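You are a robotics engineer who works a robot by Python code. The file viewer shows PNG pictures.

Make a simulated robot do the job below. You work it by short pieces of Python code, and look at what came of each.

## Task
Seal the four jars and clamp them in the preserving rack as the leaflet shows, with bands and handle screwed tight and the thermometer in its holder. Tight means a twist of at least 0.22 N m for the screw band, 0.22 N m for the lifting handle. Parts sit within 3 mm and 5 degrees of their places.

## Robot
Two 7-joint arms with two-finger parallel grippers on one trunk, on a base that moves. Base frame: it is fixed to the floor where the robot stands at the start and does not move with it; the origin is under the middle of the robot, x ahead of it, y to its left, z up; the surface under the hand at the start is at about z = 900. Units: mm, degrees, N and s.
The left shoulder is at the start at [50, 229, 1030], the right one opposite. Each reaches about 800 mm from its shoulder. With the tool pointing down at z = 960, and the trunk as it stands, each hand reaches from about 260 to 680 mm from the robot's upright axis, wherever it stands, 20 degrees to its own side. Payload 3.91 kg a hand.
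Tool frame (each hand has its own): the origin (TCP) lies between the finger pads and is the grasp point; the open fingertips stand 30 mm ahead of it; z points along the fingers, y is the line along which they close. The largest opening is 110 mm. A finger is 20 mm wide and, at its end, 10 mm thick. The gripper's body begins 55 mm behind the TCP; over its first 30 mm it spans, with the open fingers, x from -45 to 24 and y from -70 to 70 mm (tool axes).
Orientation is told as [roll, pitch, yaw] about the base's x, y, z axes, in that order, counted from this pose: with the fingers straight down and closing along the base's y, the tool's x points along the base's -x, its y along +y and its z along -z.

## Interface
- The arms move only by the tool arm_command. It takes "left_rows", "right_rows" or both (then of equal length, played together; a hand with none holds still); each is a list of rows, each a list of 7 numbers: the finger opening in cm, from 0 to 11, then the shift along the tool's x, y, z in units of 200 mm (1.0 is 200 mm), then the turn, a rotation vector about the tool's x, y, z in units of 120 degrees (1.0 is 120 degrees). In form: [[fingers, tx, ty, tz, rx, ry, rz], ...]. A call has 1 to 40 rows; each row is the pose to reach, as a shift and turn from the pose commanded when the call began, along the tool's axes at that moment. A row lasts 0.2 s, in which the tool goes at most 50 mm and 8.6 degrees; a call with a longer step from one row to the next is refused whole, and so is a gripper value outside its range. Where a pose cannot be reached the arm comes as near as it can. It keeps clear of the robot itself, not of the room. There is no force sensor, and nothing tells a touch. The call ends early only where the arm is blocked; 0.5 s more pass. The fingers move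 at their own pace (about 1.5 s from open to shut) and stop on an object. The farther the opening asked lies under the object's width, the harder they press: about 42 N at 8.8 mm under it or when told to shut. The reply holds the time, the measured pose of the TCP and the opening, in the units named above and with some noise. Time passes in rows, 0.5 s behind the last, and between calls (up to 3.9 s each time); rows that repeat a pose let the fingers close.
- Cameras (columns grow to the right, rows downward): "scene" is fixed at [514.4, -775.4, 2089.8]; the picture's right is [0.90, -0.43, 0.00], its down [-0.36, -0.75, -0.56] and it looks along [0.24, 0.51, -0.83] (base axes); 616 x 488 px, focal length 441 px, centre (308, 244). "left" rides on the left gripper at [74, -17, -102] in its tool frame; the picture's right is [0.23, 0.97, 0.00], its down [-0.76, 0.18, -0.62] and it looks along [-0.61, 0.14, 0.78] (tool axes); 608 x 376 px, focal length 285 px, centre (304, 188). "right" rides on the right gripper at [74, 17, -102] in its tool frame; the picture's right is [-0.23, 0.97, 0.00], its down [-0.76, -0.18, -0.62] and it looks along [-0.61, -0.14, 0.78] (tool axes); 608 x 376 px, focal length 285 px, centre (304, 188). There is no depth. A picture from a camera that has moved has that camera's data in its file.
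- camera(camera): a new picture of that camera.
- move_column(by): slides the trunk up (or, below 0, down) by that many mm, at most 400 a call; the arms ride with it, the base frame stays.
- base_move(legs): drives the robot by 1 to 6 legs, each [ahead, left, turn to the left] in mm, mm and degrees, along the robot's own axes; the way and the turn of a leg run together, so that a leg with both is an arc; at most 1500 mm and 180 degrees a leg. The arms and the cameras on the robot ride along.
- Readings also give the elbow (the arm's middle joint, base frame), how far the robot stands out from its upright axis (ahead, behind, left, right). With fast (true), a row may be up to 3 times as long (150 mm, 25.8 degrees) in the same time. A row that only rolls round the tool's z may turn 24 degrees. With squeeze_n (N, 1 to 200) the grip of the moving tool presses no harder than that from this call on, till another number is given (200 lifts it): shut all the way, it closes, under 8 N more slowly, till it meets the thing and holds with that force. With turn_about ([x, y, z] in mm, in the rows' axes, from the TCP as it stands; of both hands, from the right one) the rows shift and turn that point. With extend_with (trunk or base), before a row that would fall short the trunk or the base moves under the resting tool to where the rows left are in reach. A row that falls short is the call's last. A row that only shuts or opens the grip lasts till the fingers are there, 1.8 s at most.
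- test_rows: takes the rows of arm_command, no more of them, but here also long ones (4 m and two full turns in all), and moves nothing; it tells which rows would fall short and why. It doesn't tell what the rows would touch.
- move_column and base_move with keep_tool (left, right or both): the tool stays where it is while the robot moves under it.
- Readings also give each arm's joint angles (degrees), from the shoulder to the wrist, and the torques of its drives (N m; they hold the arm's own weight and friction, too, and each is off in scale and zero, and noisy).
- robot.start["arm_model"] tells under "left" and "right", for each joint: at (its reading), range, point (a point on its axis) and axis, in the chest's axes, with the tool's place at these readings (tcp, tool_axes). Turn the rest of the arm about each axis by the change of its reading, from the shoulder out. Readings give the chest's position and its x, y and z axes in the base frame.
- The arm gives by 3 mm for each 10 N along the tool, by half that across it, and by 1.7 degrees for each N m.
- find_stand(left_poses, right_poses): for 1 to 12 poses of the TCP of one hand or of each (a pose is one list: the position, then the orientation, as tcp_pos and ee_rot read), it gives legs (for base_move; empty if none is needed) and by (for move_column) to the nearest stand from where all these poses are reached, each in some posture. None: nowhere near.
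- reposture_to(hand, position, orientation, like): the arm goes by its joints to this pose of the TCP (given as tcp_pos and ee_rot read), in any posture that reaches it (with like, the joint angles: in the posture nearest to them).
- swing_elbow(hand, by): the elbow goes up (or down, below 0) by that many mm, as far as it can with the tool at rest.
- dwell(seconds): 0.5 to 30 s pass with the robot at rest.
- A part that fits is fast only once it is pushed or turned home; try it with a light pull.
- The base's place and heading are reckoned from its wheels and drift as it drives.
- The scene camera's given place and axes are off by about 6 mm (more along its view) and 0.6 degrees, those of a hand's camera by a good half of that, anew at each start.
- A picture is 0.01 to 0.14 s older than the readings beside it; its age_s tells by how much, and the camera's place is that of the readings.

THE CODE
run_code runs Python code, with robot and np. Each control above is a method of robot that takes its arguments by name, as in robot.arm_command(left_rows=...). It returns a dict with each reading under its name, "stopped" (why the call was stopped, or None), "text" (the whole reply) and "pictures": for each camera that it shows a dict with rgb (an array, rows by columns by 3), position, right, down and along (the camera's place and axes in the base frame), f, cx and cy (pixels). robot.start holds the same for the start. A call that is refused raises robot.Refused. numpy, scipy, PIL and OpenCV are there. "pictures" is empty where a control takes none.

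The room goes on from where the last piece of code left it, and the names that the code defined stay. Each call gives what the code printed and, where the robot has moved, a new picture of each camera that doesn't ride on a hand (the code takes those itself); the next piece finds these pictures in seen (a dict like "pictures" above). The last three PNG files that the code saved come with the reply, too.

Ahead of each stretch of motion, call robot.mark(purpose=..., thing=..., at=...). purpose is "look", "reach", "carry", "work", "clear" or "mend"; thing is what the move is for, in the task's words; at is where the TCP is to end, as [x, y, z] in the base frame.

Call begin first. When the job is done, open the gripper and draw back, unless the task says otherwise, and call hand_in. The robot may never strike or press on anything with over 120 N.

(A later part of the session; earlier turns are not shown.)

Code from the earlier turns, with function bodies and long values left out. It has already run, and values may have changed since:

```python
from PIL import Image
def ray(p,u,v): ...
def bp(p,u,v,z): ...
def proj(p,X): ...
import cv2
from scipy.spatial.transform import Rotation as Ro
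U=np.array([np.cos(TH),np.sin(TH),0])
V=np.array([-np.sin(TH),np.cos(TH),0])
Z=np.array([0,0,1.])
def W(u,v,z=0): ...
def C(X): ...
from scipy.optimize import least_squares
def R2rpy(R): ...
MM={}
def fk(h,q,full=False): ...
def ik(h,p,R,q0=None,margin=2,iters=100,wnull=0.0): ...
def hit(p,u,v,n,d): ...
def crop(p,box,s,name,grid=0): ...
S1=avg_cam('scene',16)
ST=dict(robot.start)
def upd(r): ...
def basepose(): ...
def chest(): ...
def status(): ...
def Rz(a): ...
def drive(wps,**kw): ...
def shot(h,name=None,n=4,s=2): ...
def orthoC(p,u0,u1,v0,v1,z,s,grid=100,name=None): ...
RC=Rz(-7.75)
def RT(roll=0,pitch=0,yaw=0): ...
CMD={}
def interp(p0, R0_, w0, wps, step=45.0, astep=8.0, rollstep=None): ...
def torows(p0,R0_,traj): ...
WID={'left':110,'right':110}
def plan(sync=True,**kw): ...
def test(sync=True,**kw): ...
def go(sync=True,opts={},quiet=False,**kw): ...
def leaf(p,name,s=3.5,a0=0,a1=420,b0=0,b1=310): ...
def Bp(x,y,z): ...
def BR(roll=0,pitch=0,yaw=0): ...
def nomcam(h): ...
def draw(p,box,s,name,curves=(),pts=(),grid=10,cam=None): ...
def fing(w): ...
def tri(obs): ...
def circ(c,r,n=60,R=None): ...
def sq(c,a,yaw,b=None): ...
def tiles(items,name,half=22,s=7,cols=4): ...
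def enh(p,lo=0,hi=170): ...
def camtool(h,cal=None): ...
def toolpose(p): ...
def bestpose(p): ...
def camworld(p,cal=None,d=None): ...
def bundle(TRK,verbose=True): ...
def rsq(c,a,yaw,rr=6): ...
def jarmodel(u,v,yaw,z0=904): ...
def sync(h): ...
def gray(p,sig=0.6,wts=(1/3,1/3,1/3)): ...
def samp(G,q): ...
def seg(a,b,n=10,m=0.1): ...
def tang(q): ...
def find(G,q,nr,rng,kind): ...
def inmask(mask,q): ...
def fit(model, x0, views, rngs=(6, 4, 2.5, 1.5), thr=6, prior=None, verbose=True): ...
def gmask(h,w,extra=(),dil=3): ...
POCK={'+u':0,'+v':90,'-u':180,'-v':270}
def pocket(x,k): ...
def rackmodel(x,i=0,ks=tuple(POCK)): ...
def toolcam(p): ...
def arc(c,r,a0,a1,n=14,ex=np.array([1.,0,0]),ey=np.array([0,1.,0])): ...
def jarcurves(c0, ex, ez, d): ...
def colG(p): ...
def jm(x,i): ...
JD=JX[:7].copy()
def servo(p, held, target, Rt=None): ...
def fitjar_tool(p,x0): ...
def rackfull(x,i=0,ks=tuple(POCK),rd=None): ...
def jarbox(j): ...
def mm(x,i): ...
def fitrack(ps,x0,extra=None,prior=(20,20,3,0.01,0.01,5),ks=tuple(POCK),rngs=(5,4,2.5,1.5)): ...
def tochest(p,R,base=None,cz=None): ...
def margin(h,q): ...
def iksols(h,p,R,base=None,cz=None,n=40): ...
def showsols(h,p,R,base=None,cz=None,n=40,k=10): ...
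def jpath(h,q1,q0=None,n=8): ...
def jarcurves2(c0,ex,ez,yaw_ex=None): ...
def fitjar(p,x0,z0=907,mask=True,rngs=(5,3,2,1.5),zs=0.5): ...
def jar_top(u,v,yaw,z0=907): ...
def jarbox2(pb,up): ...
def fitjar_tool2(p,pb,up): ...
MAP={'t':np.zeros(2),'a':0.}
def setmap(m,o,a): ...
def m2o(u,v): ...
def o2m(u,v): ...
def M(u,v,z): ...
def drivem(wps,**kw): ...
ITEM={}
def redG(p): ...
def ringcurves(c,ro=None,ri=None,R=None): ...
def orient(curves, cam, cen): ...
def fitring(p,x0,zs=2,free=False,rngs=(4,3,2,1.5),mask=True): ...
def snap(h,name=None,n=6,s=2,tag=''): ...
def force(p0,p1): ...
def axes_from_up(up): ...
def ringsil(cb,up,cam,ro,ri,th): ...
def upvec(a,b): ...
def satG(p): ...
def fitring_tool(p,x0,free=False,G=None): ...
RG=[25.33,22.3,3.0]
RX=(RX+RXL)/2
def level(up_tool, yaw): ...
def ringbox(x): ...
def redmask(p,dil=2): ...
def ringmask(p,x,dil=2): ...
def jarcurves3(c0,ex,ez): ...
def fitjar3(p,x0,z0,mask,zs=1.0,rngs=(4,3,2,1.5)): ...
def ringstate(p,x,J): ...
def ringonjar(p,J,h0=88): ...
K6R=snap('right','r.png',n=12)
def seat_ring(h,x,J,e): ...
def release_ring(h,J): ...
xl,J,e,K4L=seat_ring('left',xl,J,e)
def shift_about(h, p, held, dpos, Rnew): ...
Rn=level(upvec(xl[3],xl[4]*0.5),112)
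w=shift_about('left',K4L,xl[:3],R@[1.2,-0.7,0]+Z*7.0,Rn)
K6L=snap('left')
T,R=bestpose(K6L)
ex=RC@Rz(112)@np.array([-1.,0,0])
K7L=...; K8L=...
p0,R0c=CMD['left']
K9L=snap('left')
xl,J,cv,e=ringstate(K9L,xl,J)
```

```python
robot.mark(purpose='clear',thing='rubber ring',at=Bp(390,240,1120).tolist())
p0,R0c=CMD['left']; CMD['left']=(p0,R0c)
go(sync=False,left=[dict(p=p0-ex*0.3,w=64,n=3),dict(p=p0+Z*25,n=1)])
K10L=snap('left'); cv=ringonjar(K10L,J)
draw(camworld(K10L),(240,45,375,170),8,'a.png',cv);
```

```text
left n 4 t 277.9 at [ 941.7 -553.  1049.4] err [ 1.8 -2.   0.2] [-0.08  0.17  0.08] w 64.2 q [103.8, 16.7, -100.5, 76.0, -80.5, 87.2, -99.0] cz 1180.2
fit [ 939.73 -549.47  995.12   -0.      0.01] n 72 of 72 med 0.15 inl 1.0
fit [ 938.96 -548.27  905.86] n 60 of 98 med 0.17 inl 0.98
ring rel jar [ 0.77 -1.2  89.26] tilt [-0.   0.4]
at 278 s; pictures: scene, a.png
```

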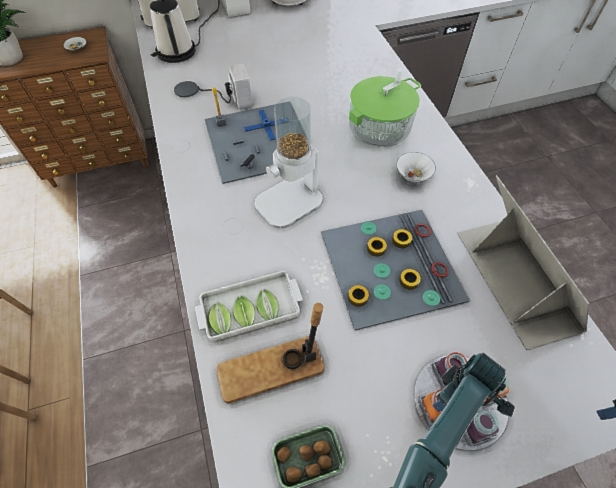

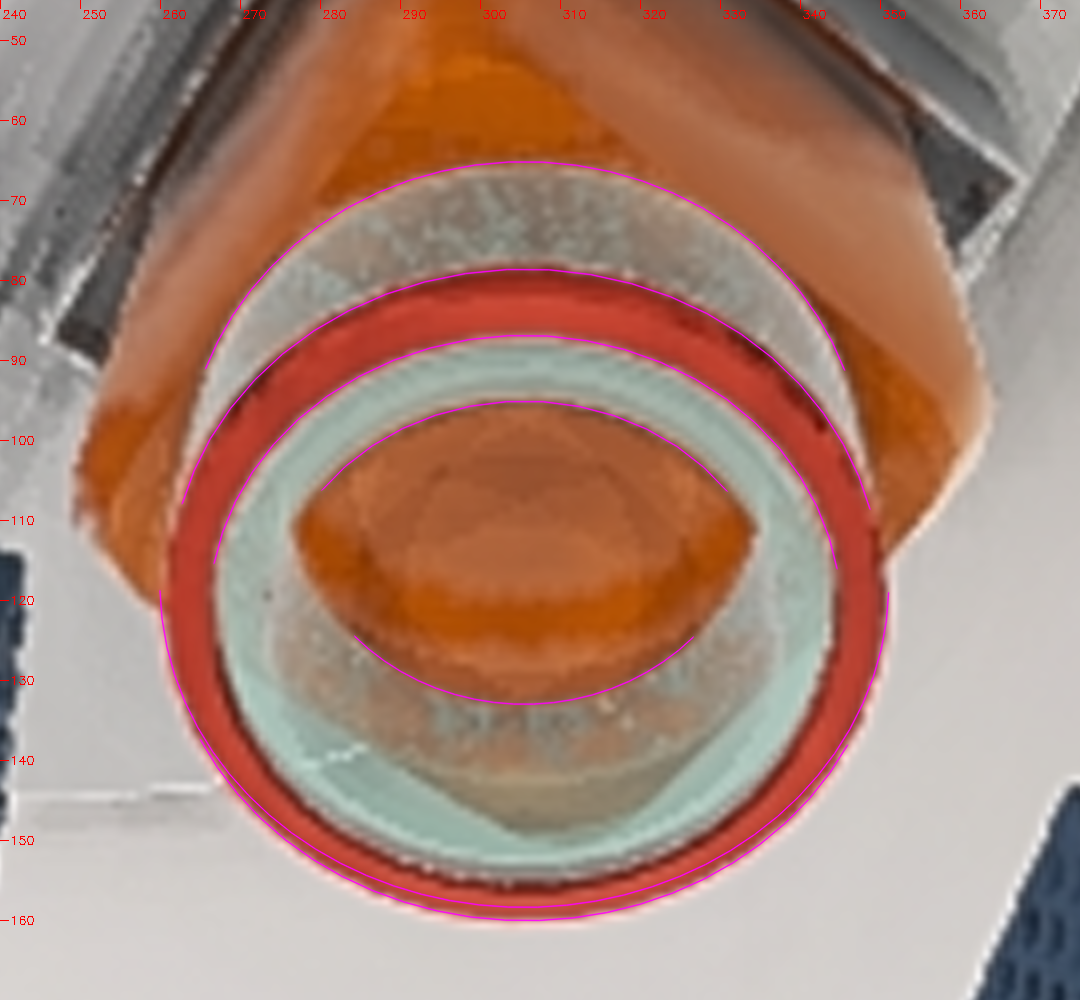

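```python
c=camworld(K6R)
def fittilt(p,x0,rngs=(3,2,1.5)):
    c=camworld(p)
    def m(x,i):
        up=Z+U*np.tan(np.radians(x[2]))+V*np.tan(np.radians(x[3])); up/=np.linalg.norm(up)
        cb=W(x[0],x[1],907+x[4]+RG[0]*np.sqrt(1-up[2]**2)); return ringsil(cb,up,c,*RG)
    x=fit(m,x0,[(c,redG(p),gmask(p['h'],p['w'],[],1))],rngs=rngs,thr=8,prior=[10,10,8,3,0.7]); return x,[P for P,k in m(x,0)]
g4=C(bp(c,315.5,123.5,914)); g3=C(bp(c,322,166.3,914))
x4,cv4=fittilt(K6R,[g4[0],g4[1],10,0,0]); x3,cv3=fittilt(K6R,[g3[0],g3[1],8,0,0])
print(o2m(*x4[:2]),o2m(*x3[:2]))
for nm,q,z in[('rib1 near L',(310.6,69.5),913),('rib1 near R',(315.5,69),913),('rib1 bottom',(310.6,66),907),('rib2 L',(330.5,65),913),('rib2 R',(336,64.3),913),('rib1 far',(335,178.7),913),('rib2 far',(345.6,177),913),('matC',(263.8,69.5),907),('matB',(311,182),907),('stand',(264,165),903),('gusset',(241,147),903),('gusset2',(131,16),903)]:
    print(nm,o2m(*C(bp(c,*q,z))[:2]).round(1))
draw(c,(280,100,360,185),12,'a.png',cv4+cv3);
```

```text
fit [1139.03 -171.36   11.24   -0.67    0.29] n 96 of 96 med 0.39 inl 0.96
fit [1154.75  -14.54    9.41   -3.35    0.21] n 90 of 96 med 0.64 inl 0.6
[1213.81271635 -146.84553643] [1228.49286676   10.07454472]
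rib1 near L [1199.4 -259.1]
rib1 near R [1193.6 -257.9]
rib1 bottom [1198.8 -258.3]
rib2 L [1175.5 -258. ]
rib2 R [1169.  -256.9]
rib1 far [1210.9   86.1]
rib2 far [1186.5   88.2]
matC [1253.2 -271.6]
matB [1268.3   92.2]
stand [1340.4  -31.1]
gusset [1353.  -113.6]
gusset2 [1347.7 -369.6]
at 278 s; pictures: a.png
```

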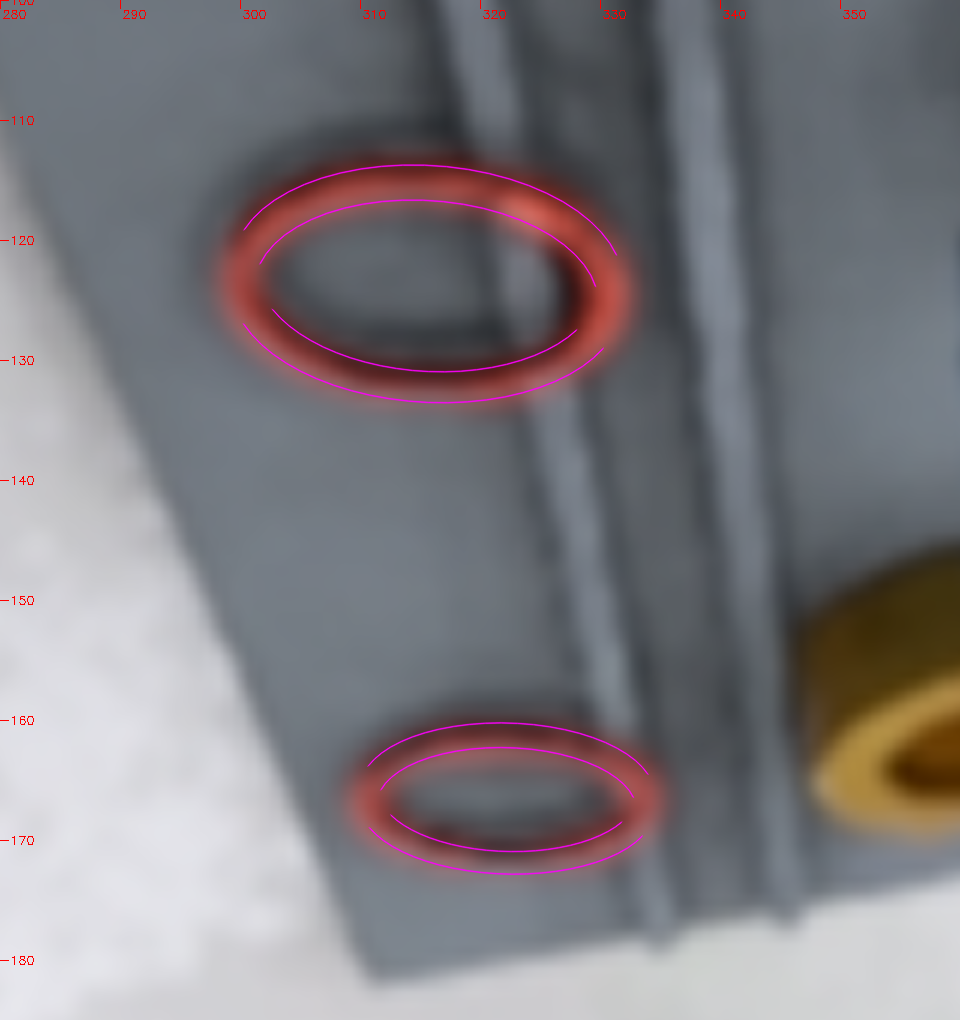

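```python
ITEM['ring4']=o2m(*x4[:2]); ITEM['ring3']=o2m(*x3[:2])
print('spinner base',[C(bp(S1,*q,905)).round() for q in[(381,144)]],'lid',[C(hit(S1,385,98,V,v)).round() for v in(500,540)],'crank',[C(hit(S1,398,73,V,v)).round() for v in(540,580)])
# obstacles in map frame as point clouds
def cloud():
    P=[]
    for v in np.arange(-455,-29,15):
        for t in np.linspace(0,1,22): P.append([1527-148*t,v,903+266*t])
    for v in(-372,-116):
        for t in np.linspace(0,1,12): P.append([1350+72*t,v,903+196*t])
    P+= [[770-25*t,-285,1208-280*t] for t in np.linspace(0,1,20)]
    P+= [[880+65*np.cos(a),270+65*np.sin(a),z] for a in np.linspace(0,6.28,14) for z in np.linspace(1030,1300,12)]
    P+= [[1330+r*np.cos(a),530+r*np.sin(a),z] for a in np.linspace(0,6.28,24) for r,z in((135,1000),(140,1090),(70,1100),(70,1150))]
    P+= [[1091,-524,z] for z in(1020,1035,1052)]
    return np.array(P,float)
OB=cloud()
def segd(P,a,b):
    d=b-a; t=np.clip((P-a)@d/(d@d),0,1); return np.linalg.norm(P-a-t[:,None]*d,axis=1).min()
def clear(h,q,base=None,cz=None):
    # base in map frame
    if base is None:
        b=basepose(); base=(*o2m(*C(b[:2])),b[2]+7.75-MAP['a']); cz=ST['chest position'][2]
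    p,R,P,A=fk(h,q,True); Rb=Rz(base[2]); T=lambda X: Rb@X+np.array([base[0],base[1],cz])
    s=1 if h=='left' else -1
    return np.array([segd(OB,T(P[1]),T(P[3]))-65,segd(OB,T(P[3]),T(P[5]))-55,segd(OB,T(P[5]),T(p+R@[0,0,-110]))-55,segd(OB,T(p+R@[-10,-45,-85]),T(p+R@[-10,45,-85]))-42,segd(OB,T(p+R@[80,-17*s,-115]),T(p+R@[30,-17*s,-140]))-25]).round()
def scan(h,pm,R,base,cz,n=25):
    S=iksols(h,W(*pm),R,base,cz,n); S=[q for q in S if q[2]<0 and q[0]>50 and q[5]>0]
    S.sort(key=lambda q:fk(h,q,True)[2][3][2])
    print(h,base,cz)
    for q in S: print('  ',q.round(),'elbow z',round(cz+fk(h,q,True)[2][3][2]),clear(h,q,base,cz))
for base in[(1860,160,240),(1860,220,245)]: scan('right',(1219,-147,942),RT(0,-11,180),base,1280,40)
for base in[(1860,480,150),(1860,380,140)]: scan('left',(1233,10,940),RT(0,-9,180),base,1280,40)
```

```text
spinner base [array([1271.,  430.,  905.])] lid [array([1293.,  500., 1061.]), array([1316.,  540., 1026.])] crank [array([1351.,  540., 1126.]), array([1375.,  580., 1095.])]
right (1860, 160, 240) 1280
   [  51.   33.  -37.   56. -142.   89. -114.] elbow z 1126 [ 92.  18.  75. 118.  65.]
   [  51.   33.  -37.   56. -142.   89. -114.] elbow z 1126 [ 92.  18.  75. 118.  65.]
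   [  53.   35.  -42.   56. -138.   87. -112.] elbow z 1134 [ 95.  19.  75. 118.  65.]
   [  66.   41.  -73.   56. -116.   77. -105.] elbow z 1184 [102.  22.  75. 118.  65.]
   [  71.   42.  -85.   56. -108.   73. -103.] elbow z 1204 [102.  23.  75. 118.  65.]
   [  73.   42.  -88.   56. -106.   72. -103.] elbow z 1209 [103.  24.  75. 118.  65.]
   [  83.   41. -110.   56.  -92.   64. -101.] elbow z 1243 [104.  25.  75. 118.  65.]
   [  87.   40. -118.   56.  -86.   61. -101.] elbow z 1256 [104.  25.  75. 118.  65.]
   [  96.   33. -142.   56.  -66.   51. -104.] elbow z 1291 [104.  25.  75. 118.  65.]
   [  96.   33. -143.   56.  -65.   51. -104.] elbow z 1292 [104.  25.  75. 118.  65.]
right (1860, 220, 245) 1280
   [  69.   37.  -77.   43. -112.   75. -107.] elbow z 1193 [ 94.  14.  75. 118.  65.]
   [  77.   37.  -98.   43.  -97.   69. -106.] elbow z 1220 [ 95.  14.  75. 118.  65.]
   [  91.   31. -140.   43.  -61.   55. -109.] elbow z 1269 [ 93.  12.  75. 118.  65.]
left (1860, 480, 150) 1280
left (1860, 380, 140) 1280
   [ 117.  110. -133.   80.  -99.   63. -165.] elbow z 1225 [105. -31.  76. 127.  97.]
   [ 113.  109. -132.   80.  -96.   61. -165.] elbow z 1234 [107. -31.  76. 127.  97.]
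   [  98.  105. -124.   80.  -90.   55. -164.] elbow z 1259 [110. -26.  76. 127.  97.]
   [  71.  102. -107.   80.  -81.   48. -165.] elbow z 1290 [115. -14.  76. 127.  97.]
at 278 s; pictures: none, as the robot has not moved
```

```python
def swivel(h,p,R,base,cz,dz=-30,q0=None):
    # IK with the elbow height (rel. shoulder) near dz
    pc,Rc=tochest(p,R,base,cz); q=np.array(q0 if q0 is not None else [100,40,-105,70,-80,80,-120.])
    def res(q):
        pp,RR,P,A=fk(h,q,True); return np.r_[pp-pc,200*Ro.from_matrix(RR@Rc.T).as_rotvec(),0.02*(P[3][2]-dz)]
    s=least_squares(res,q,bounds=(MM[h]['lo']+3,MM[h]['hi']-3),max_nfev=40); return s.x,np.linalg.norm(s.fun[:6])
def best(h,pm,R,us,vs,hs,cz):
    out=[]
    for u in us:
      for v in vs:
        for hd in hs:
            b=(u,v,hd); sh=np.array([u,v])+Rz(hd)[:2,:2]@[50,229 if h=='left' else -229]
            wr=C(W(*pm)-R@[0,0,190]); dd=np.linalg.norm(np.r_[sh,cz]-wr)
            if dd>590 or dd<380: continue
            q,e=swivel(h,W(*pm),R,b,cz)
            if e<0.5: out.append((clear(h,q,b,cz).min(),b,q.round(),round(dd)))
    out.sort(key=lambda t:-t[0]); print(h,pm)
    for o in out[:6]: print('  ',o)
best('right',(1217,-147,942),RT(0,-8,180),[1860],range(60,300,40),range(230,290,12),1280)
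best('left',(1231,10,940),RT(0,-7,180),[1860],range(300,700,50),range(100,170,12),1280)
best('right',(1231,10,940),RT(0,-7,180),[1860],range(60,400,50),range(200,290,15),1280)
```

```text
right (1217, -147, 942)
   (np.float64(49.0), (1860, 140, 266), array([  9.,  90., -36.,  83., -96.,  61., -98.]), 484)
   (np.float64(48.0), (1860, 100, 254), array([  71.,   77.,  -94.,   82., -100.,   65.,  -98.]), 487)
   (np.float64(47.0), (1860, 60, 254), array([  49.,   84.,  -72.,   88., -102.,   65.,  -98.]), 467)
   (np.float64(47.0), (1860, 140, 254), array([  78.,   70., -102.,   74.,  -96.,   65.,  -98.]), 510)
   (np.float64(47.0), (1860, 180, 266), array([ 60.,  83., -85.,  76., -96.,  64., -98.]), 506)
   (np.float64(45.0), (1860, 100, 266), array([ 115.,  100., -138.,   89., -102.,   65.,  -99.]), 465)
left (1231, 10, 940)
   (np.float64(84.0), (1860, 350, 100), array([ -30.,   85., -125.,   66.,  -89.,  -65.,  -82.]), 532)
   (np.float64(83.0), (1860, 300, 100), array([-52.,  95., -94.,  78., -93., -57., -84.]), 501)
   (np.float64(83.0), (1860, 400, 100), array([ -55.,   75., -106.,   52.,  -88.,  -69.,  -77.]), 566)
   (np.float64(-16.0), (1860, 400, 148), array([ 114.,   90., -144.,   72.,  -81.,   54., -168.]), 517)
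   (np.float64(-22.0), (1860, 350, 124), array([  97.,  128., -119.,   82.,  -92.,   59., -168.]), 488)
   (np.float64(-23.0), (1860, 400, 160), array([  78.,   71., -104.,   64.,  -84.,   59., -167.]), 539)
right (1231, 10, 940)
   (np.float64(84.0), (1860, 160, 245), array([  67.,   79.,  -91.,   92., -103.,   65.,  -98.]), 454)
   (np.float64(84.0), (1860, 210, 245), array([  78.,   71., -102.,   85., -100.,   65.,  -97.]), 478)
   (np.float64(84.0), (1860, 210, 260), array([ 119.,   98., -142.,   94., -104.,   65.,  -98.]), 444)
   (np.float64(84.0), (1860, 260, 245), array([  81.,   62., -106.,   76.,  -96.,   65.,  -97.]), 506)
   (np.float64(84.0), (1860, 260, 260), array([  35.,   86.,  -60.,   88., -100.,   64.,  -96.]), 468)
   (np.float64(84.0), (1860, 310, 260), array([ 69.,  78., -93.,  79., -97.,  65., -96.]), 495)
at 278 s; pictures: none, as the robot has not moved
```

```python
p0,R0c=CMD['left']
go(sync=False,left=[dict(p=p0+Z*50-U*30-V*20,n=2),dict(p=Bp(380,240,1130),R=BR(0,-6,10),n=4)])
robot.mark(purpose='reach',thing='rubber ring',at=M(*ITEM['ring4'],942).tolist())
upd(robot.move_column(by=100))
drivem([(1700,-1130,150),(1970,-700,220),(1910,160,252)])
V1R=snap('right','r.png')
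```

```text
left n 7 t 279.8 at [ 764.4 -705.2 1129.3] err [ 1.7  0.1 -0.7] [ 0.13 -0.18 -0.02] w 64.2 q [119.1, 59.9, -95.7, 120.3, -73.3, 97.1, -109.2] cz 1177.9
legs [[-383.4, -529.8, 60.27], [-326.4, -431.2, 70.0], [-688.3, -537.6, 32.0]]
t 295.6 base uvh [1825.4  118.9] -107.45 chest z 1278.1 out [431.0, 295.0, 549.0, 554.0]
  left [1939.7 -316.2 1228.4] [ -0.1  -6.  -97.4] w 64.2 q [119.6, 59.6, -96.3, 120.0, -73.0, 97.1, -109.2]
  right [1471.7 -183.6 1217.1] [  -0.1   -6.2 -107.4] w 64.1 q [125.5, 59.8, -106.3, 118.4, -73.0, 91.5, -123.3]
map [1898.  148.]
at 296 s; pictures: scene, r.png
```

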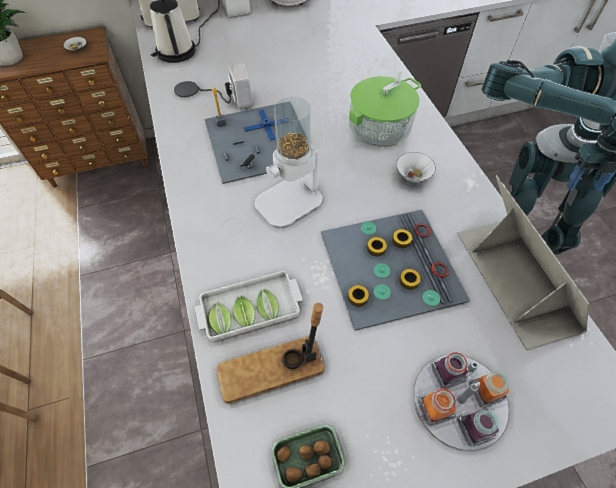

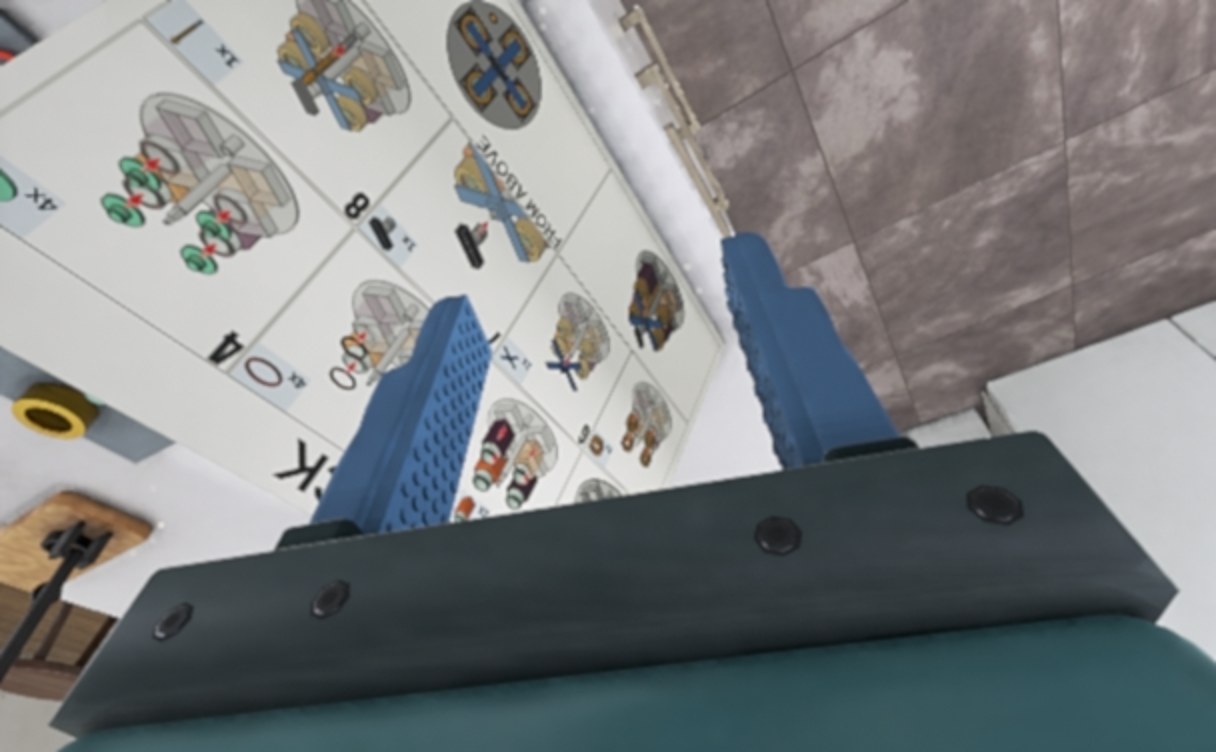

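```python
c=camworld(V1R)
a=C(bp(c,363,172,903))[:2]; b=C(bp(c,68,231,907))[:2]; print(o2m(*a),o2m(*b),o2m(*C(bp(c,265,0,903))[:2]),'edge',o2m(*C(bp(c,355,160,901))[:2]),o2m(*C(bp(c,297,15,901))[:2]))
# top edge of the leaflet
o,d1=ray(c,0,175); _,d2=ray(c,150,255); n=np.cross(d1,d2)
for z in(1160,1169,1175): print(z,[o2m(*C(bp(c,*q,z))[:2]).round() for q in[(0,174),(150,256)]])
im=crop(V1R,(0,10,200,200),6,None); Image.fromarray(im).rotate(-125+360,Image.BICUBIC,expand=True).save('a.png')
```

```text
[1516.14655923 -456.46678924] [ 881.71529341 -269.32943238] [1518.65284563 -133.20304169] edge [1514.20565285 -422.67582992] [1543.47987476 -166.84948308]
1160 [array([1353.,  -92.]), array([1353., -212.])]
1169 [array([1367.,  -91.]), array([1367., -204.])]
1175 [array([1377.,  -90.]), array([1377., -199.])]
at 296 s; pictures: a.png
```

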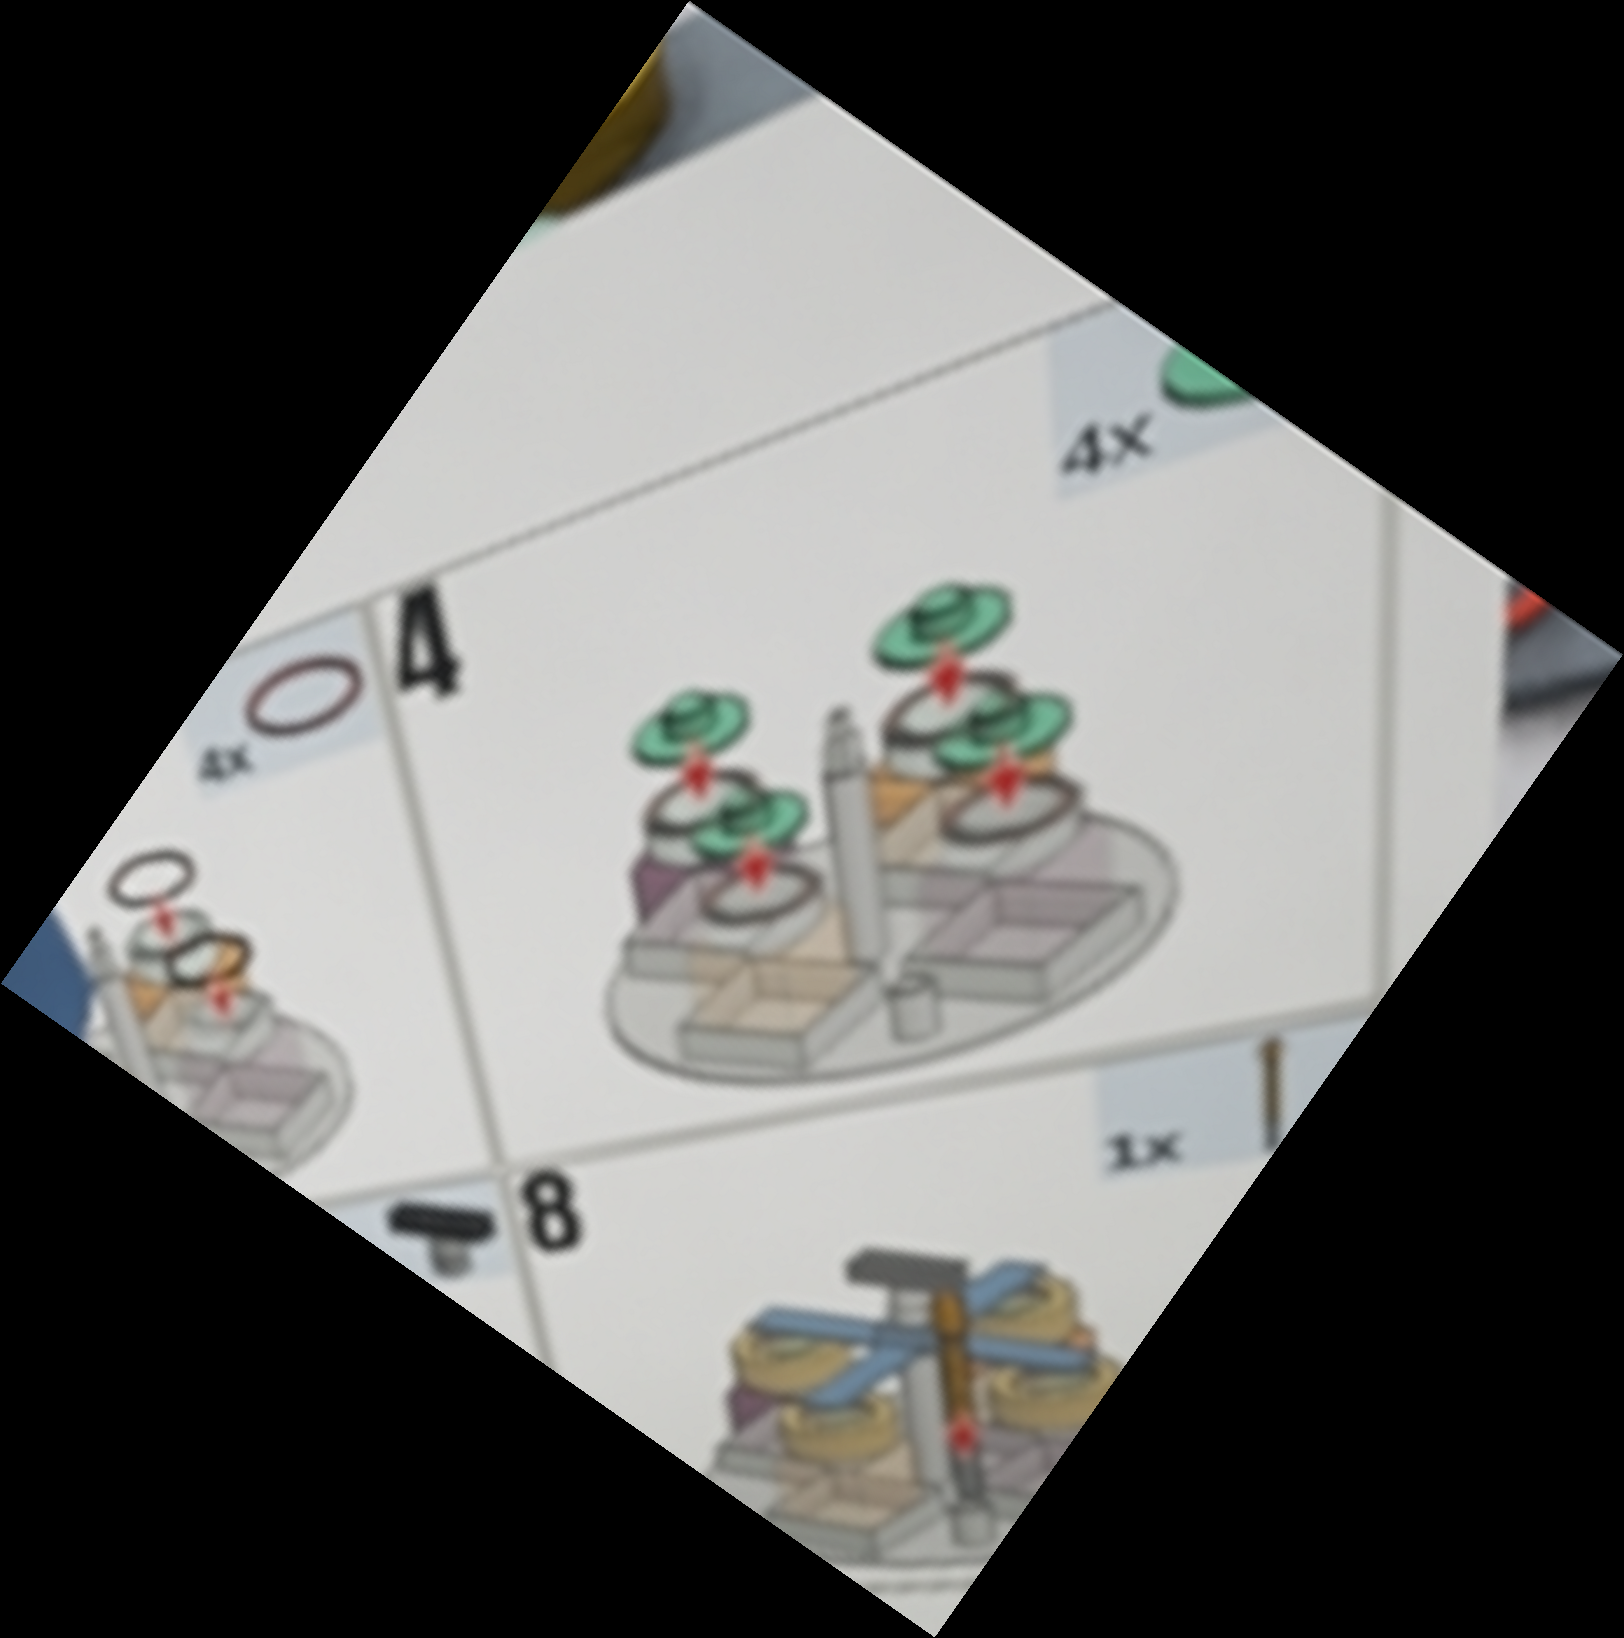

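```python
print(MAP,ITEM,POCK,RX,RG,JD)
status()
sc=robot.camera(camera='scene')['pictures']['scene']
Image.fromarray(cv2.resize(sc['rgb'],None,fx=2,fy=2,interpolation=cv2.INTER_CUBIC)).save('a.png')
```

```text
{'t': array([-73.78530454, -16.4700283 ]), 'a': np.float64(-0.3798546941586278)} {'ring1': array([947.69339666,  23.51503477]), 'ring2': array([972.35085486, -60.68058729]), 'ring3': array([1228.49286676,   10.07454472]), 'ring4': array([1213.81271635, -146.84553643]), 'lid1': array([1071.07831758,   68.55423413]), 'lid2': array([1048.89807977,  -96.89673241]), 'lid3': array([1019.94927499, -166.86258578]), 'lid4': array([1151.86083024, -229.62491408]), 'band1': array([1154.97663995,  -10.76724311]), 'band2': array([1065.17181966,  -13.95519965]), 'band3': array([1114.0191327 , -156.20621668]), 'band4': array([ 943.67441041, -160.66999244]), 'mA': array([917.40332464, 103.65382828]), 'mB': array([1275.43440683,   85.98398457]), 'mC': array([1257.27799331, -271.20604704]), 'mD': array([ 897.84449973, -255.06619761]), 'rack': array([1090.674573  , -524.48516404]), 'm1A': array([648.38062037, 416.77265871])} {'+u': 0, '+v': 90, '-u': 180, '-v': 270} [1013.38813753 -548.17447471   -0.37985469   74.20000887   32.70141335  930.303152  ] [25.33, 22.3, 3.0] [26.4144202  23.52458087 18.10698215 70.29060162 87.20885962 89.97419805 29.39655861]
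t 295.6 base uvh [1825.4  118.9] -107.45 chest z 1278.1 out [431.0, 295.0, 549.0, 554.0]
  left [1939.7 -316.2 1228.4] [ -0.1  -6.  -97.4] w 64.2 q [119.6, 59.6, -96.3, 120.0, -73.0, 97.1, -109.2]
  right [1471.7 -183.6 1217.1] [  -0.1   -6.2 -107.4] w 64.1 q [125.5, 59.8, -106.3, 118.4, -73.0, 91.5, -123.3]
at 296 s; pictures: a.png
```

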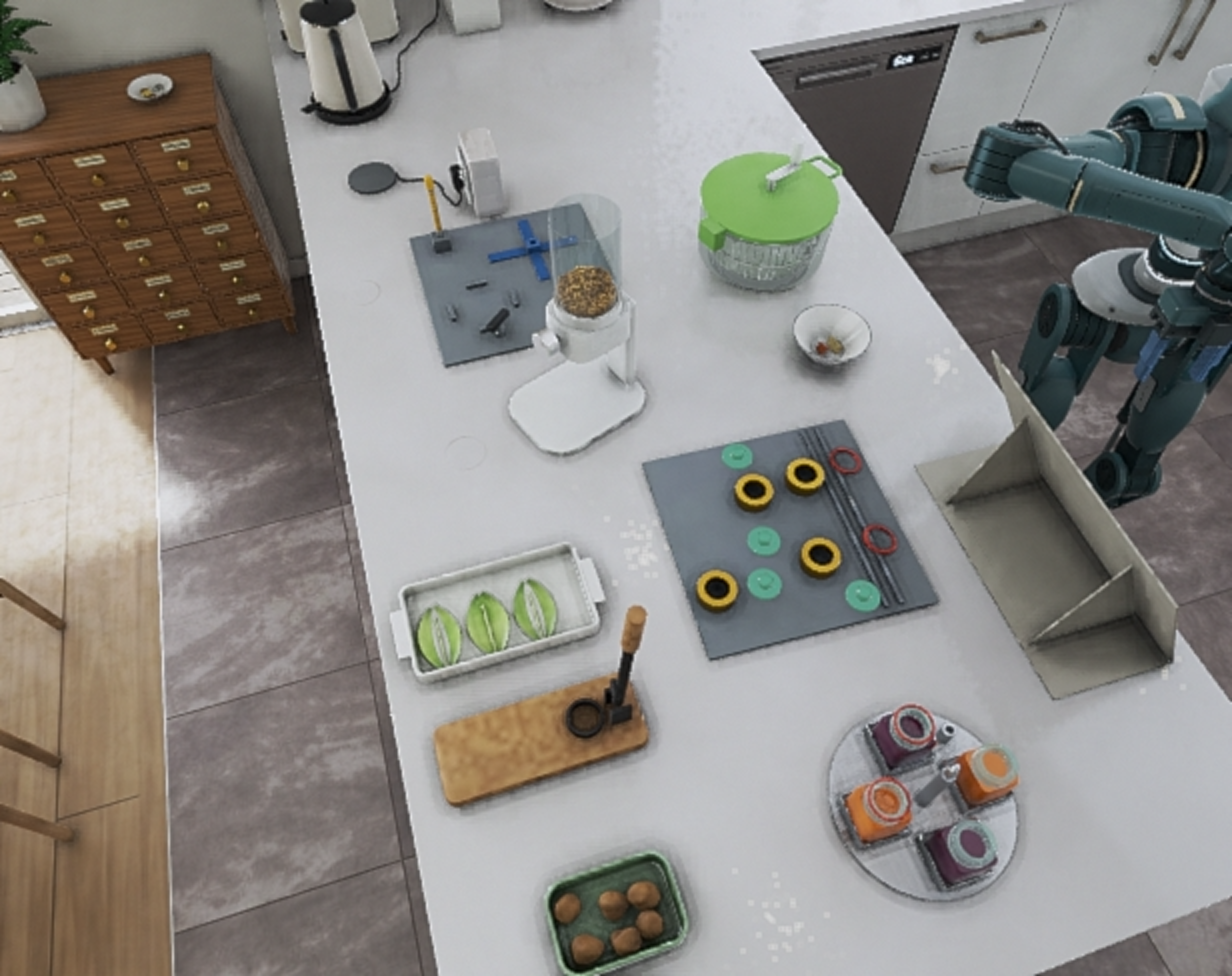

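```python
K=snap('right','a.png')
c=camworld(K)
for k in ['ring3','ring4','lid1','lid2','lid3','lid4','band1','band2','band3','band4','mA','mB','mC','mD']:
    print(k,proj(c,M(*ITEM[k],910)).round())
print(OB.shape)
```

```text
ring3 [ 1. 24.]
ring4 [112. 125.]
lid1 [-115.   50.]
lid2 [ 21. 147.]
lid3 [ 55. 180.]
lid4 [132. 174.]
band1 [-9. 70.]
band2 [-37. 103.]
band3 [ 80. 155.]
band4 [ 29. 193.]
mA [-192.   87.]
mB [-63. -76.]
mC [191. 165.]
mD [ 65. 226.]
(949, 3)
at 296 s; pictures: a.png
```

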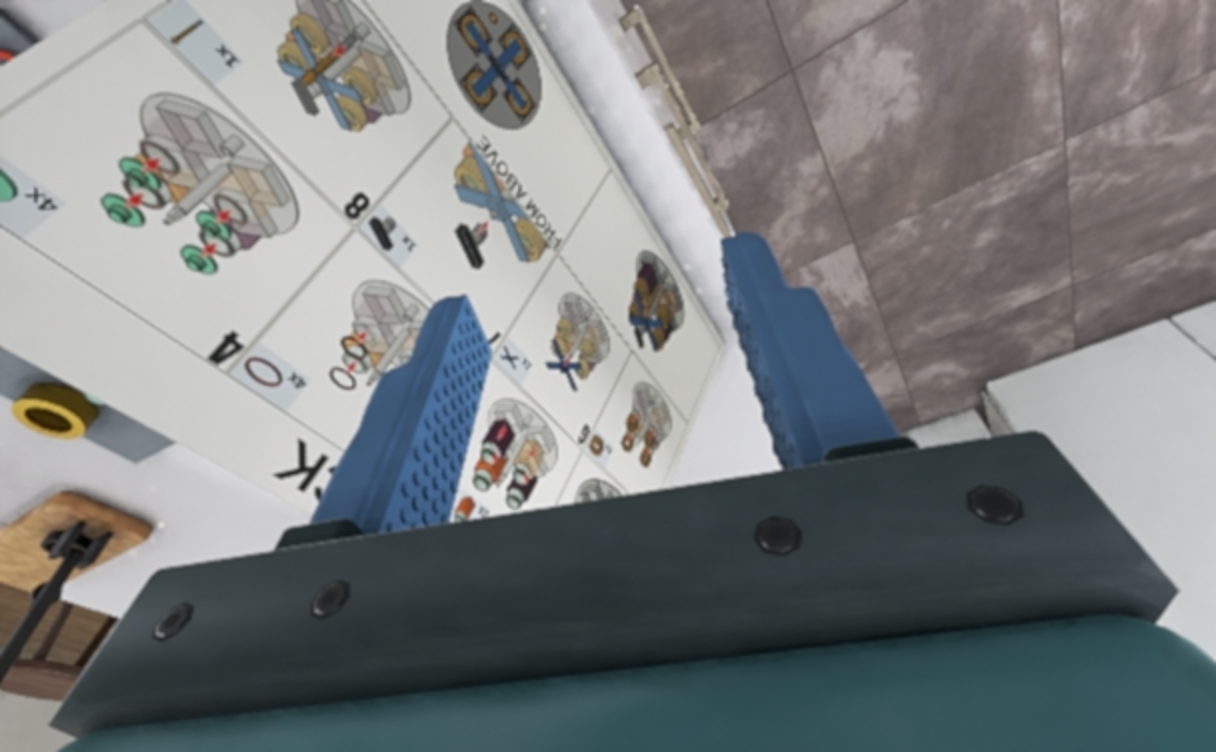

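```python
for nm,px,z,ref in [('band4',(24.5,207.5),931,ITEM['band4']),('mD',(87,222),907,ITEM['mD']),('leaf',(362,172),903,(1527,-455))]:
    X=C(bp(c,*px,z)); print(nm,o2m(*X[:2]).round(),np.round(ref))
crop(K,(0,150,120,260),8,'a.png')
```

```text
band4 [ 929. -173.] [ 944. -161.]
mD [ 947. -272.] [ 898. -255.]
leaf [1515. -455.] [1527 -455]
at 296 s; pictures: a.png
```

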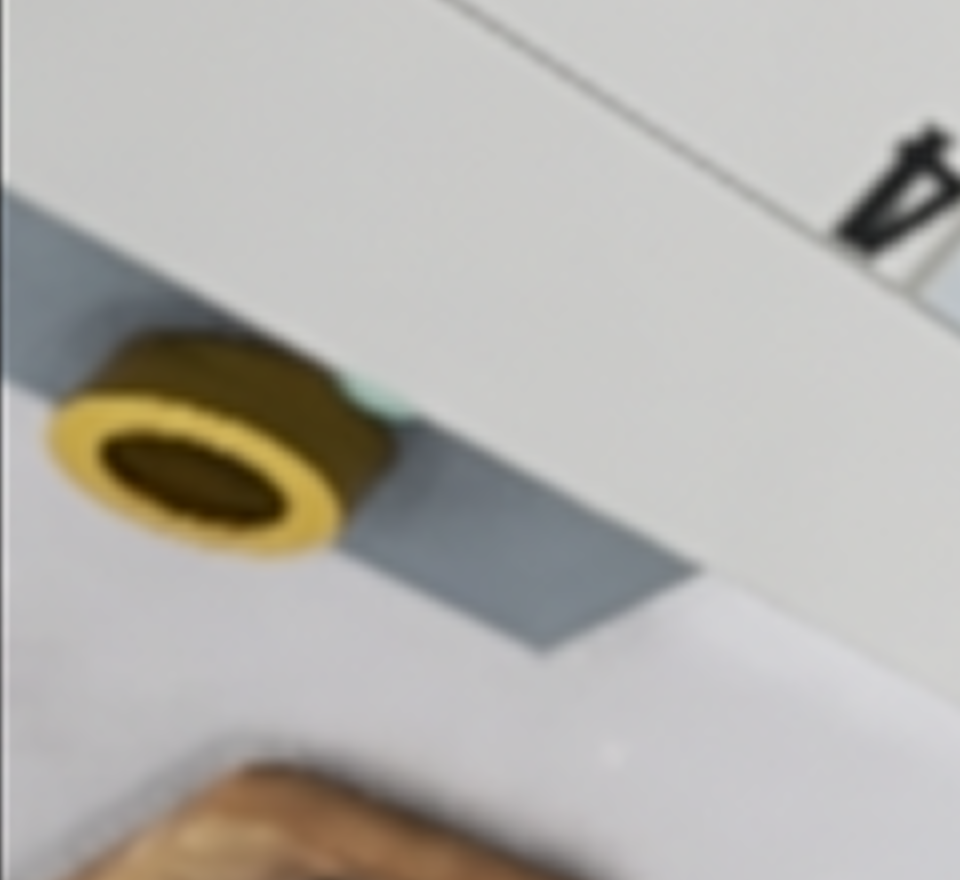

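```python
b=C(basepose()[:2]); m=o2m(*b)+[13,6]; setmap(m,b,MAP['a']); print(m)
def basem(): 
    b=basepose(); return (*o2m(*C(b[:2])),(b[2]+7.75-MAP['a'])%360)
print(basem())
# OB near the leaflet
print(OB[(OB[:,0]>1330)&(OB[:,2]>1150)&(OB[:,1]>-60)&(OB[:,1]<0)].round())
for base in [basem(),(1890,150,253),(1890,200,250),(1890,120,256),(1875,150,252)]:
  for cz in (1278,):
    for dz in(-60,-30,0,40):
        R=RT(0,-10,180); p=W(1213.8,-146.8,938)
        q,e=swivel('right',p,R,base,cz,dz=dz)
        print(np.round(base),cz,dz,q.round(),round(e,1),clear('right',q,base,cz))
```

```text
[1911.27925471  154.00612232]
(np.float64(1911.2792547086433), np.float64(154.00612231552302), np.float64(252.92985469415862))
[[1386.  -50. 1156.]
 [1379.  -50. 1169.]
 [1386.  -35. 1156.]
 [1379.  -35. 1169.]]
[1911.  154.  253.] 1278 -60 [  68.   62.  -85.   56. -100.   68. -110.] 0.0 [ 84.  10.  85. 123.  69.]
[1911.  154.  253.] 1278 -30 [  82.   61. -111.   56.  -87.   61. -110.] 0.0 [ 86.  12.  85. 123.  69.]
[1911.  154.  253.] 1278 0 [  95.   57. -137.   56.  -71.   53. -112.] 0.0 [ 89.  15.  85. 123.  69.]
[1911.  154.  253.] 1278 40 [  97.   55. -144.   56.  -66.   51. -113.] 0.1 [ 89.  16.  85. 123.  70.]
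[1890  150  253] 1278 -60 [  65.   65.  -82.   64. -103.   69. -105.] 0.0 [ 97.  25.  85. 123.  69.]
[1890  150  253] 1278 -30 [  81.   64. -107.   64.  -92.   62. -104.] 0.0 [ 99.  27.  85. 123.  69.]
[1890  150  253] 1278 0 [  95.   61. -132.   64.  -80.   55. -105.] 0.0 [101.  29.  85. 123.  69.]
[1890  150  253] 1278 40 [ 100.   57. -144.   64.  -72.   50. -106.] 0.0 [102.  30.  85. 123.  69.]
[1890  200  250] 1278 -60 [  75.   48.  -94.   45.  -96.   68. -110.] 0.0 [ 85.  11.  85. 123.  69.]
[1890  200  250] 1278 -30 [  85.   46. -120.   45.  -78.   60. -111.] 0.0 [ 85.  11.  85. 123.  69.]
[1890  200  250] 1278 0 [  90.   43. -135.   45.  -65.   56. -113.] 0.1 [ 85.  11.  85. 123.  70.]
[1890  200  250] 1278 40 [  91.   43. -138.   45.  -63.   55. -113.] 0.2 [ 85.  11.  85. 123.  70.]
[1890  120  256] 1278 -60 [  51.   75.  -68.   73. -105.   69. -104.] 0.0 [ 99.  28.  85. 123.  69.]
[1890  120  256] 1278 -30 [  74.   75.  -99.   73.  -97.   63. -103.] 0.0 [101.  30.  85. 123.  69.]
[1890  120  256] 1278 0 [  97.   72. -131.   73.  -88.   56. -102.] 0.0 [104.  34.  85. 123.  69.]
[1890  120  256] 1278 40 [ 105.   70. -144.   73.  -82.   52. -103.] 0.0 [106.  36.  85. 123.  69.]
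[1875  150  252] 1278 -60 [  66.   64.  -83.   67. -104.   70. -102.] 0.0 [105.  33.  85. 123.  69.]
[1875  150  252] 1278 -30 [  81.   64. -107.   67.  -94.   63. -101.] 0.0 [107.  35.  85. 123.  69.]
[1875  150  252] 1278 0 [  94.   60. -130.   67.  -83.   56. -101.] 0.0 [108.  36.  85. 123.  69.]
[1875  150  252] 1278 40 [ 101.   56. -144.   67.  -74.   50. -102.] 0.0 [110.  38.  85. 123.  69.]
at 296 s; pictures: none, as the robot has not moved
```

```python
print(MM['right']['lo'],MM['right']['hi'])
R=RT(0,-8,180); p=W(1216,-146.8,940)
out=[]
for v in(60,90,120,150,180):
  for hd in(240,245,250,255,260,265,270):
    base=(1882,v,hd); q,e=swivel('right',p,R,base,1278,dz=-20)
    if e<0.5: out.append((clear('right',q,base,1278)[1],base,q.round()))
out.sort(key=lambda t:-t[0])
for o in out[:14]: print(o)
```

```text
[ -66.  -23. -147.    2. -164. -115. -172.] [170. 147. 147. 144. 164. 115. 172.]
(np.float64(38.0), (1882, 90, 255), array([  79.,   79., -105.,   78.,  -95.,   62., -102.]))
(np.float64(38.0), (1882, 90, 260), array([  50.,   87.,  -76.,   81.,  -96.,   62., -103.]))
(np.float64(38.0), (1882, 120, 255), array([  83.,   74., -110.,   73.,  -93.,   62., -103.]))
(np.float64(38.0), (1882, 120, 260), array([  74.,   82., -100.,   77.,  -95.,   62., -102.]))
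(np.float64(38.0), (1882, 120, 265), array([ 115.,   90., -144.,   80.,  -93.,   60., -103.]))
(np.float64(37.0), (1882, 60, 250), array([  81.,   76., -108.,   79.,  -96.,   62., -103.]))
(np.float64(37.0), (1882, 60, 255), array([  68.,   84.,  -93.,   83.,  -98.,   62., -103.]))
(np.float64(37.0), (1882, 90, 250), array([  84.,   70., -111.,   74.,  -93.,   62., -103.]))
(np.float64(37.0), (1882, 150, 260), array([  81.,   77., -108.,   71.,  -92.,   62., -103.]))
(np.float64(37.0), (1882, 150, 265), array([  64.,   85.,  -91.,   75.,  -93.,   62., -103.]))
(np.float64(36.0), (1882, 60, 260), array([ 118.,   94., -144.,   86.,  -98.,   62., -104.]))
(np.float64(36.0), (1882, 90, 265), array([ 107.,   97., -133.,   84.,  -98.,   62., -104.]))
(np.float64(36.0), (1882, 150, 255), array([  85.,   68., -113.,   67.,  -89.,   62., -104.]))
(np.float64(36.0), (1882, 150, 270), array([ 112.,   94., -139.,   77.,  -94.,   61., -104.]))
at 296 s; pictures: none, as the robot has not moved
```

```python
from scipy.interpolate import CubicSpline, PchipInterpolator
def smooth(p0,R0_,w0,wps,step=45.,astep=8.0,nmin=1):
    # flowing path through waypoints (dict p,R,w); returns list of (p,R,w)
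    P=[np.asarray(p0,float)];Rs=[R0_];Ws=[w0]
    for wp in wps:
        P.append(np.asarray(wp.get('p',P[-1]),float)); Rs.append(wp.get('R',Rs[-1])); Ws.append(wp.get('w',Ws[-1]))
    rv=[Ro.from_matrix(Rs[i].T@Rs[i+1]).as_rotvec() for i in range(len(wps))]
    L=[max(np.linalg.norm(P[i+1]-P[i])/wps[i].get('step',step),np.degrees(np.linalg.norm(rv[i]))/wps[i].get('astep',astep),wps[i].get('n',0.3)) for i in range(len(wps))]
    s=np.r_[0,np.cumsum(L)]; f=PchipInterpolator(s,np.array(P)) if len(P)>2 else (lambda t:P[0]+(P[1]-P[0])*t/s[-1])
    n=max(nmin,int(np.ceil(s[-1])))
    while True:
        out=[]
        for t in np.linspace(0,s[-1],n+1)[1:]:
            i=min(np.searchsorted(s,t,side='left')-1,len(wps)-1); a=(t-s[i])/L[i]
            out.append((np.asarray(f(t)),Rs[i]@Ro.from_rotvec(rv[i]*a).as_matrix(),Ws[i+1]))
        pp=[P[0]]+[o[0] for o in out]
        if max(np.linalg.norm(pp[i+1]-pp[i]) for i in range(n))<48.5: return out
        n+=1
def simpath(h,traj,base=None,cz=None,q0=None,mapc=True,every=1):
    # traj in map coords (W of map uv) if base given, else odometry
    q=np.array(ST[h+'_joint angles'] if q0 is None else q0,float)
    for i,(p,R,w) in enumerate(traj):
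        pc,Rc=tochest(p,R,base,cz); q,e=ik(h,pc,Rc,q)
        if i%every==0 or i==len(traj)-1: print(i,C(p).round(),q.round(),round(e,1),clear(h,q,base,cz))
    return q
base=(1882,125,255); q0=ST['right_joint angles']; f,fR=fk('right',q0)
p0=W(base[0],base[1],1278)+RC@Rz(base[2])@f; R0_=RC@Rz(base[2])@fR
print(C(p0),R2rpy(RC.T@R0_))
wps=[dict(p=W(1400,-150,1262),R=RT(0,-8,-130)),dict(p=W(1260,-140,1235),R=RT(0,-8,-160)),dict(p=W(1222,-145,1120),R=RT(0,-8,-180)),dict(p=W(1225,-147,1010))]
tr=smooth(p0,R0_,64,wps); simpath('right',tr,base,1278)
```

```text
[1541.51374312 -189.7505559  1217.38945504] [  -0.10489292   -6.19244683 -104.97815364]
0 [1504. -176. 1236.] [ 129.   65. -106.  117.  -73.   96. -123.] 0.0 [162. 167. 164. 132. 220.]
1 [1467. -165. 1250.] [ 131.   70. -107.  114.  -74.  101. -123.] 0.0 [167. 169. 157. 132. 211.]
2 [1431. -156. 1259.] [ 133.   73. -107.  111.  -76.  104. -123.] 0.0 [171. 171. 153. 135. 203.]
3 [1396. -149. 1262.] [ 134.   76. -107.  107.  -79.  106. -123.] 0.0 [172. 170. 149. 137. 191.]
4 [1359. -145. 1260.] [ 134.   77. -108.  103.  -82.  107. -123.] 0.0 [173. 168. 145. 134. 178.]
5 [1322. -141. 1255.] [ 133.   78. -109.   97.  -86.  107. -123.] 0.0 [173. 167. 145. 132. 166.]
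6 [1288. -139. 1247.] [ 132.   79. -110.   91.  -89.  106. -123.] 0.0 [172. 165. 147. 135. 156.]
7 [1263. -140. 1237.] [ 131.   78. -112.   87.  -90.  105. -120.] 0.0 [170. 162. 149. 140. 147.]
8 [1245. -142. 1215.] [ 128.   78. -113.   84.  -91.  102. -116.] 0.0 [167. 154. 140. 137. 128.]
9 [1230. -144. 1174.] [ 124.   78. -116.   82.  -92.   96. -111.] 0.0 [162. 136. 120. 125.  95.]
10 [1222. -145. 1129.] [ 119.   78. -118.   81.  -92.   89. -105.] 0.0 [157. 115. 102. 118.  62.]
11 [1222. -145. 1090.] [ 115.   79. -120.   81.  -92.   83. -103.] 0.0 [153.  96.  90. 113.  41.]
12 [1223. -146. 1050.] [ 111.   78. -123.   81.  -92.   77. -102.] 0.0 [146.  77.  83. 116.  38.]
13 [1225. -147. 1010.] [ 106.   76. -125.   80.  -91.   70. -101.] 0.0 [137.  59.  76. 127.  54.]
at 296 s; pictures: none, as the robot has not moved
```

```python
robot.mark(purpose='reach',thing='sealing ring',at=M(1216,-147,940).round().tolist())
drivem([(1882,125,255)])
print(basem())
sync('right')
def RM(roll=0,pitch=0,yaw=0): return RT(roll,pitch,yaw+MAP['a'])
def gos(h,wps,opts={},quiet=False,**k):
    return go(sync=False,opts=opts,quiet=quiet,**{h:smooth(*CMD[h],WID[h],wps,**k)})
def tests(h,wps,**k): return test(sync=False,**{h:smooth(*CMD[h],WID[h],wps,**k)})
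wps=[dict(p=M(1400,-150,1262),R=RM(0,-8,-130)),dict(p=M(1255,-140,1235),R=RM(0,-8,-160),w=66),dict(p=M(1215,-145,1130),R=RM(0,-8,-180))]
r=tests('right',wps)
```

```text
legs [[36.0, -20.1, 2.07]]
t 297.0 base uvh [1795.2   88.1] -105.75 chest z 1278.1 out [430.0, 295.0, 549.0, 553.0]
  left [1925.8 -340.4 1229.6] [ -0.1  -6.  -95.4] w 64.2 q [119.6, 59.6, -96.3, 120.0, -73.0, 97.1, -109.2]
  right [1452.8 -222.7 1218. ] [   0.1   -6.2 -105.4] w 64.1 q [125.5, 59.8, -106.3, 118.4, -73.0, 91.5, -123.3]
map [1881.  123.]
(np.float64(1881.2695086757926), np.float64(122.95012220211815), np.float64(254.6298546941586))
12 rows: every row is in reach
at 297 s; pictures: scene
```

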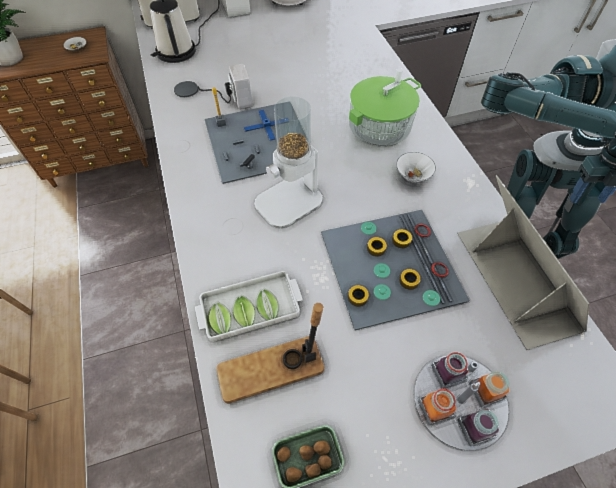

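```python
gos('right',wps)
K=snap('right'); c=camworld(K)
draw(c,(0,0,608,376),2,'a.png',pts=[M(*ITEM[k],z) for k,z in [('ring3',912),('ring4',912),('lid1',911),('lid2',911),('lid3',911),('lid4',911),('band1',931),('band2',931),('band3',931),('band4',931),('mC',907),('mB',907)]],grid=50)
print(clear('right',ST['right_joint angles']))
```

```text
right n 12 t 300.0 at [1127.3 -176.5 1130.1] err [ 0.1 -1.1  0.1] [0.   0.   0.13] w 66.3 q [118.5, 77.7, -117.3, 79.0, -92.1, 89.6, -105.4] cz 1275.8
[154. 118. 111. 129.  71.]
at 300 s; pictures: scene, a.png
```

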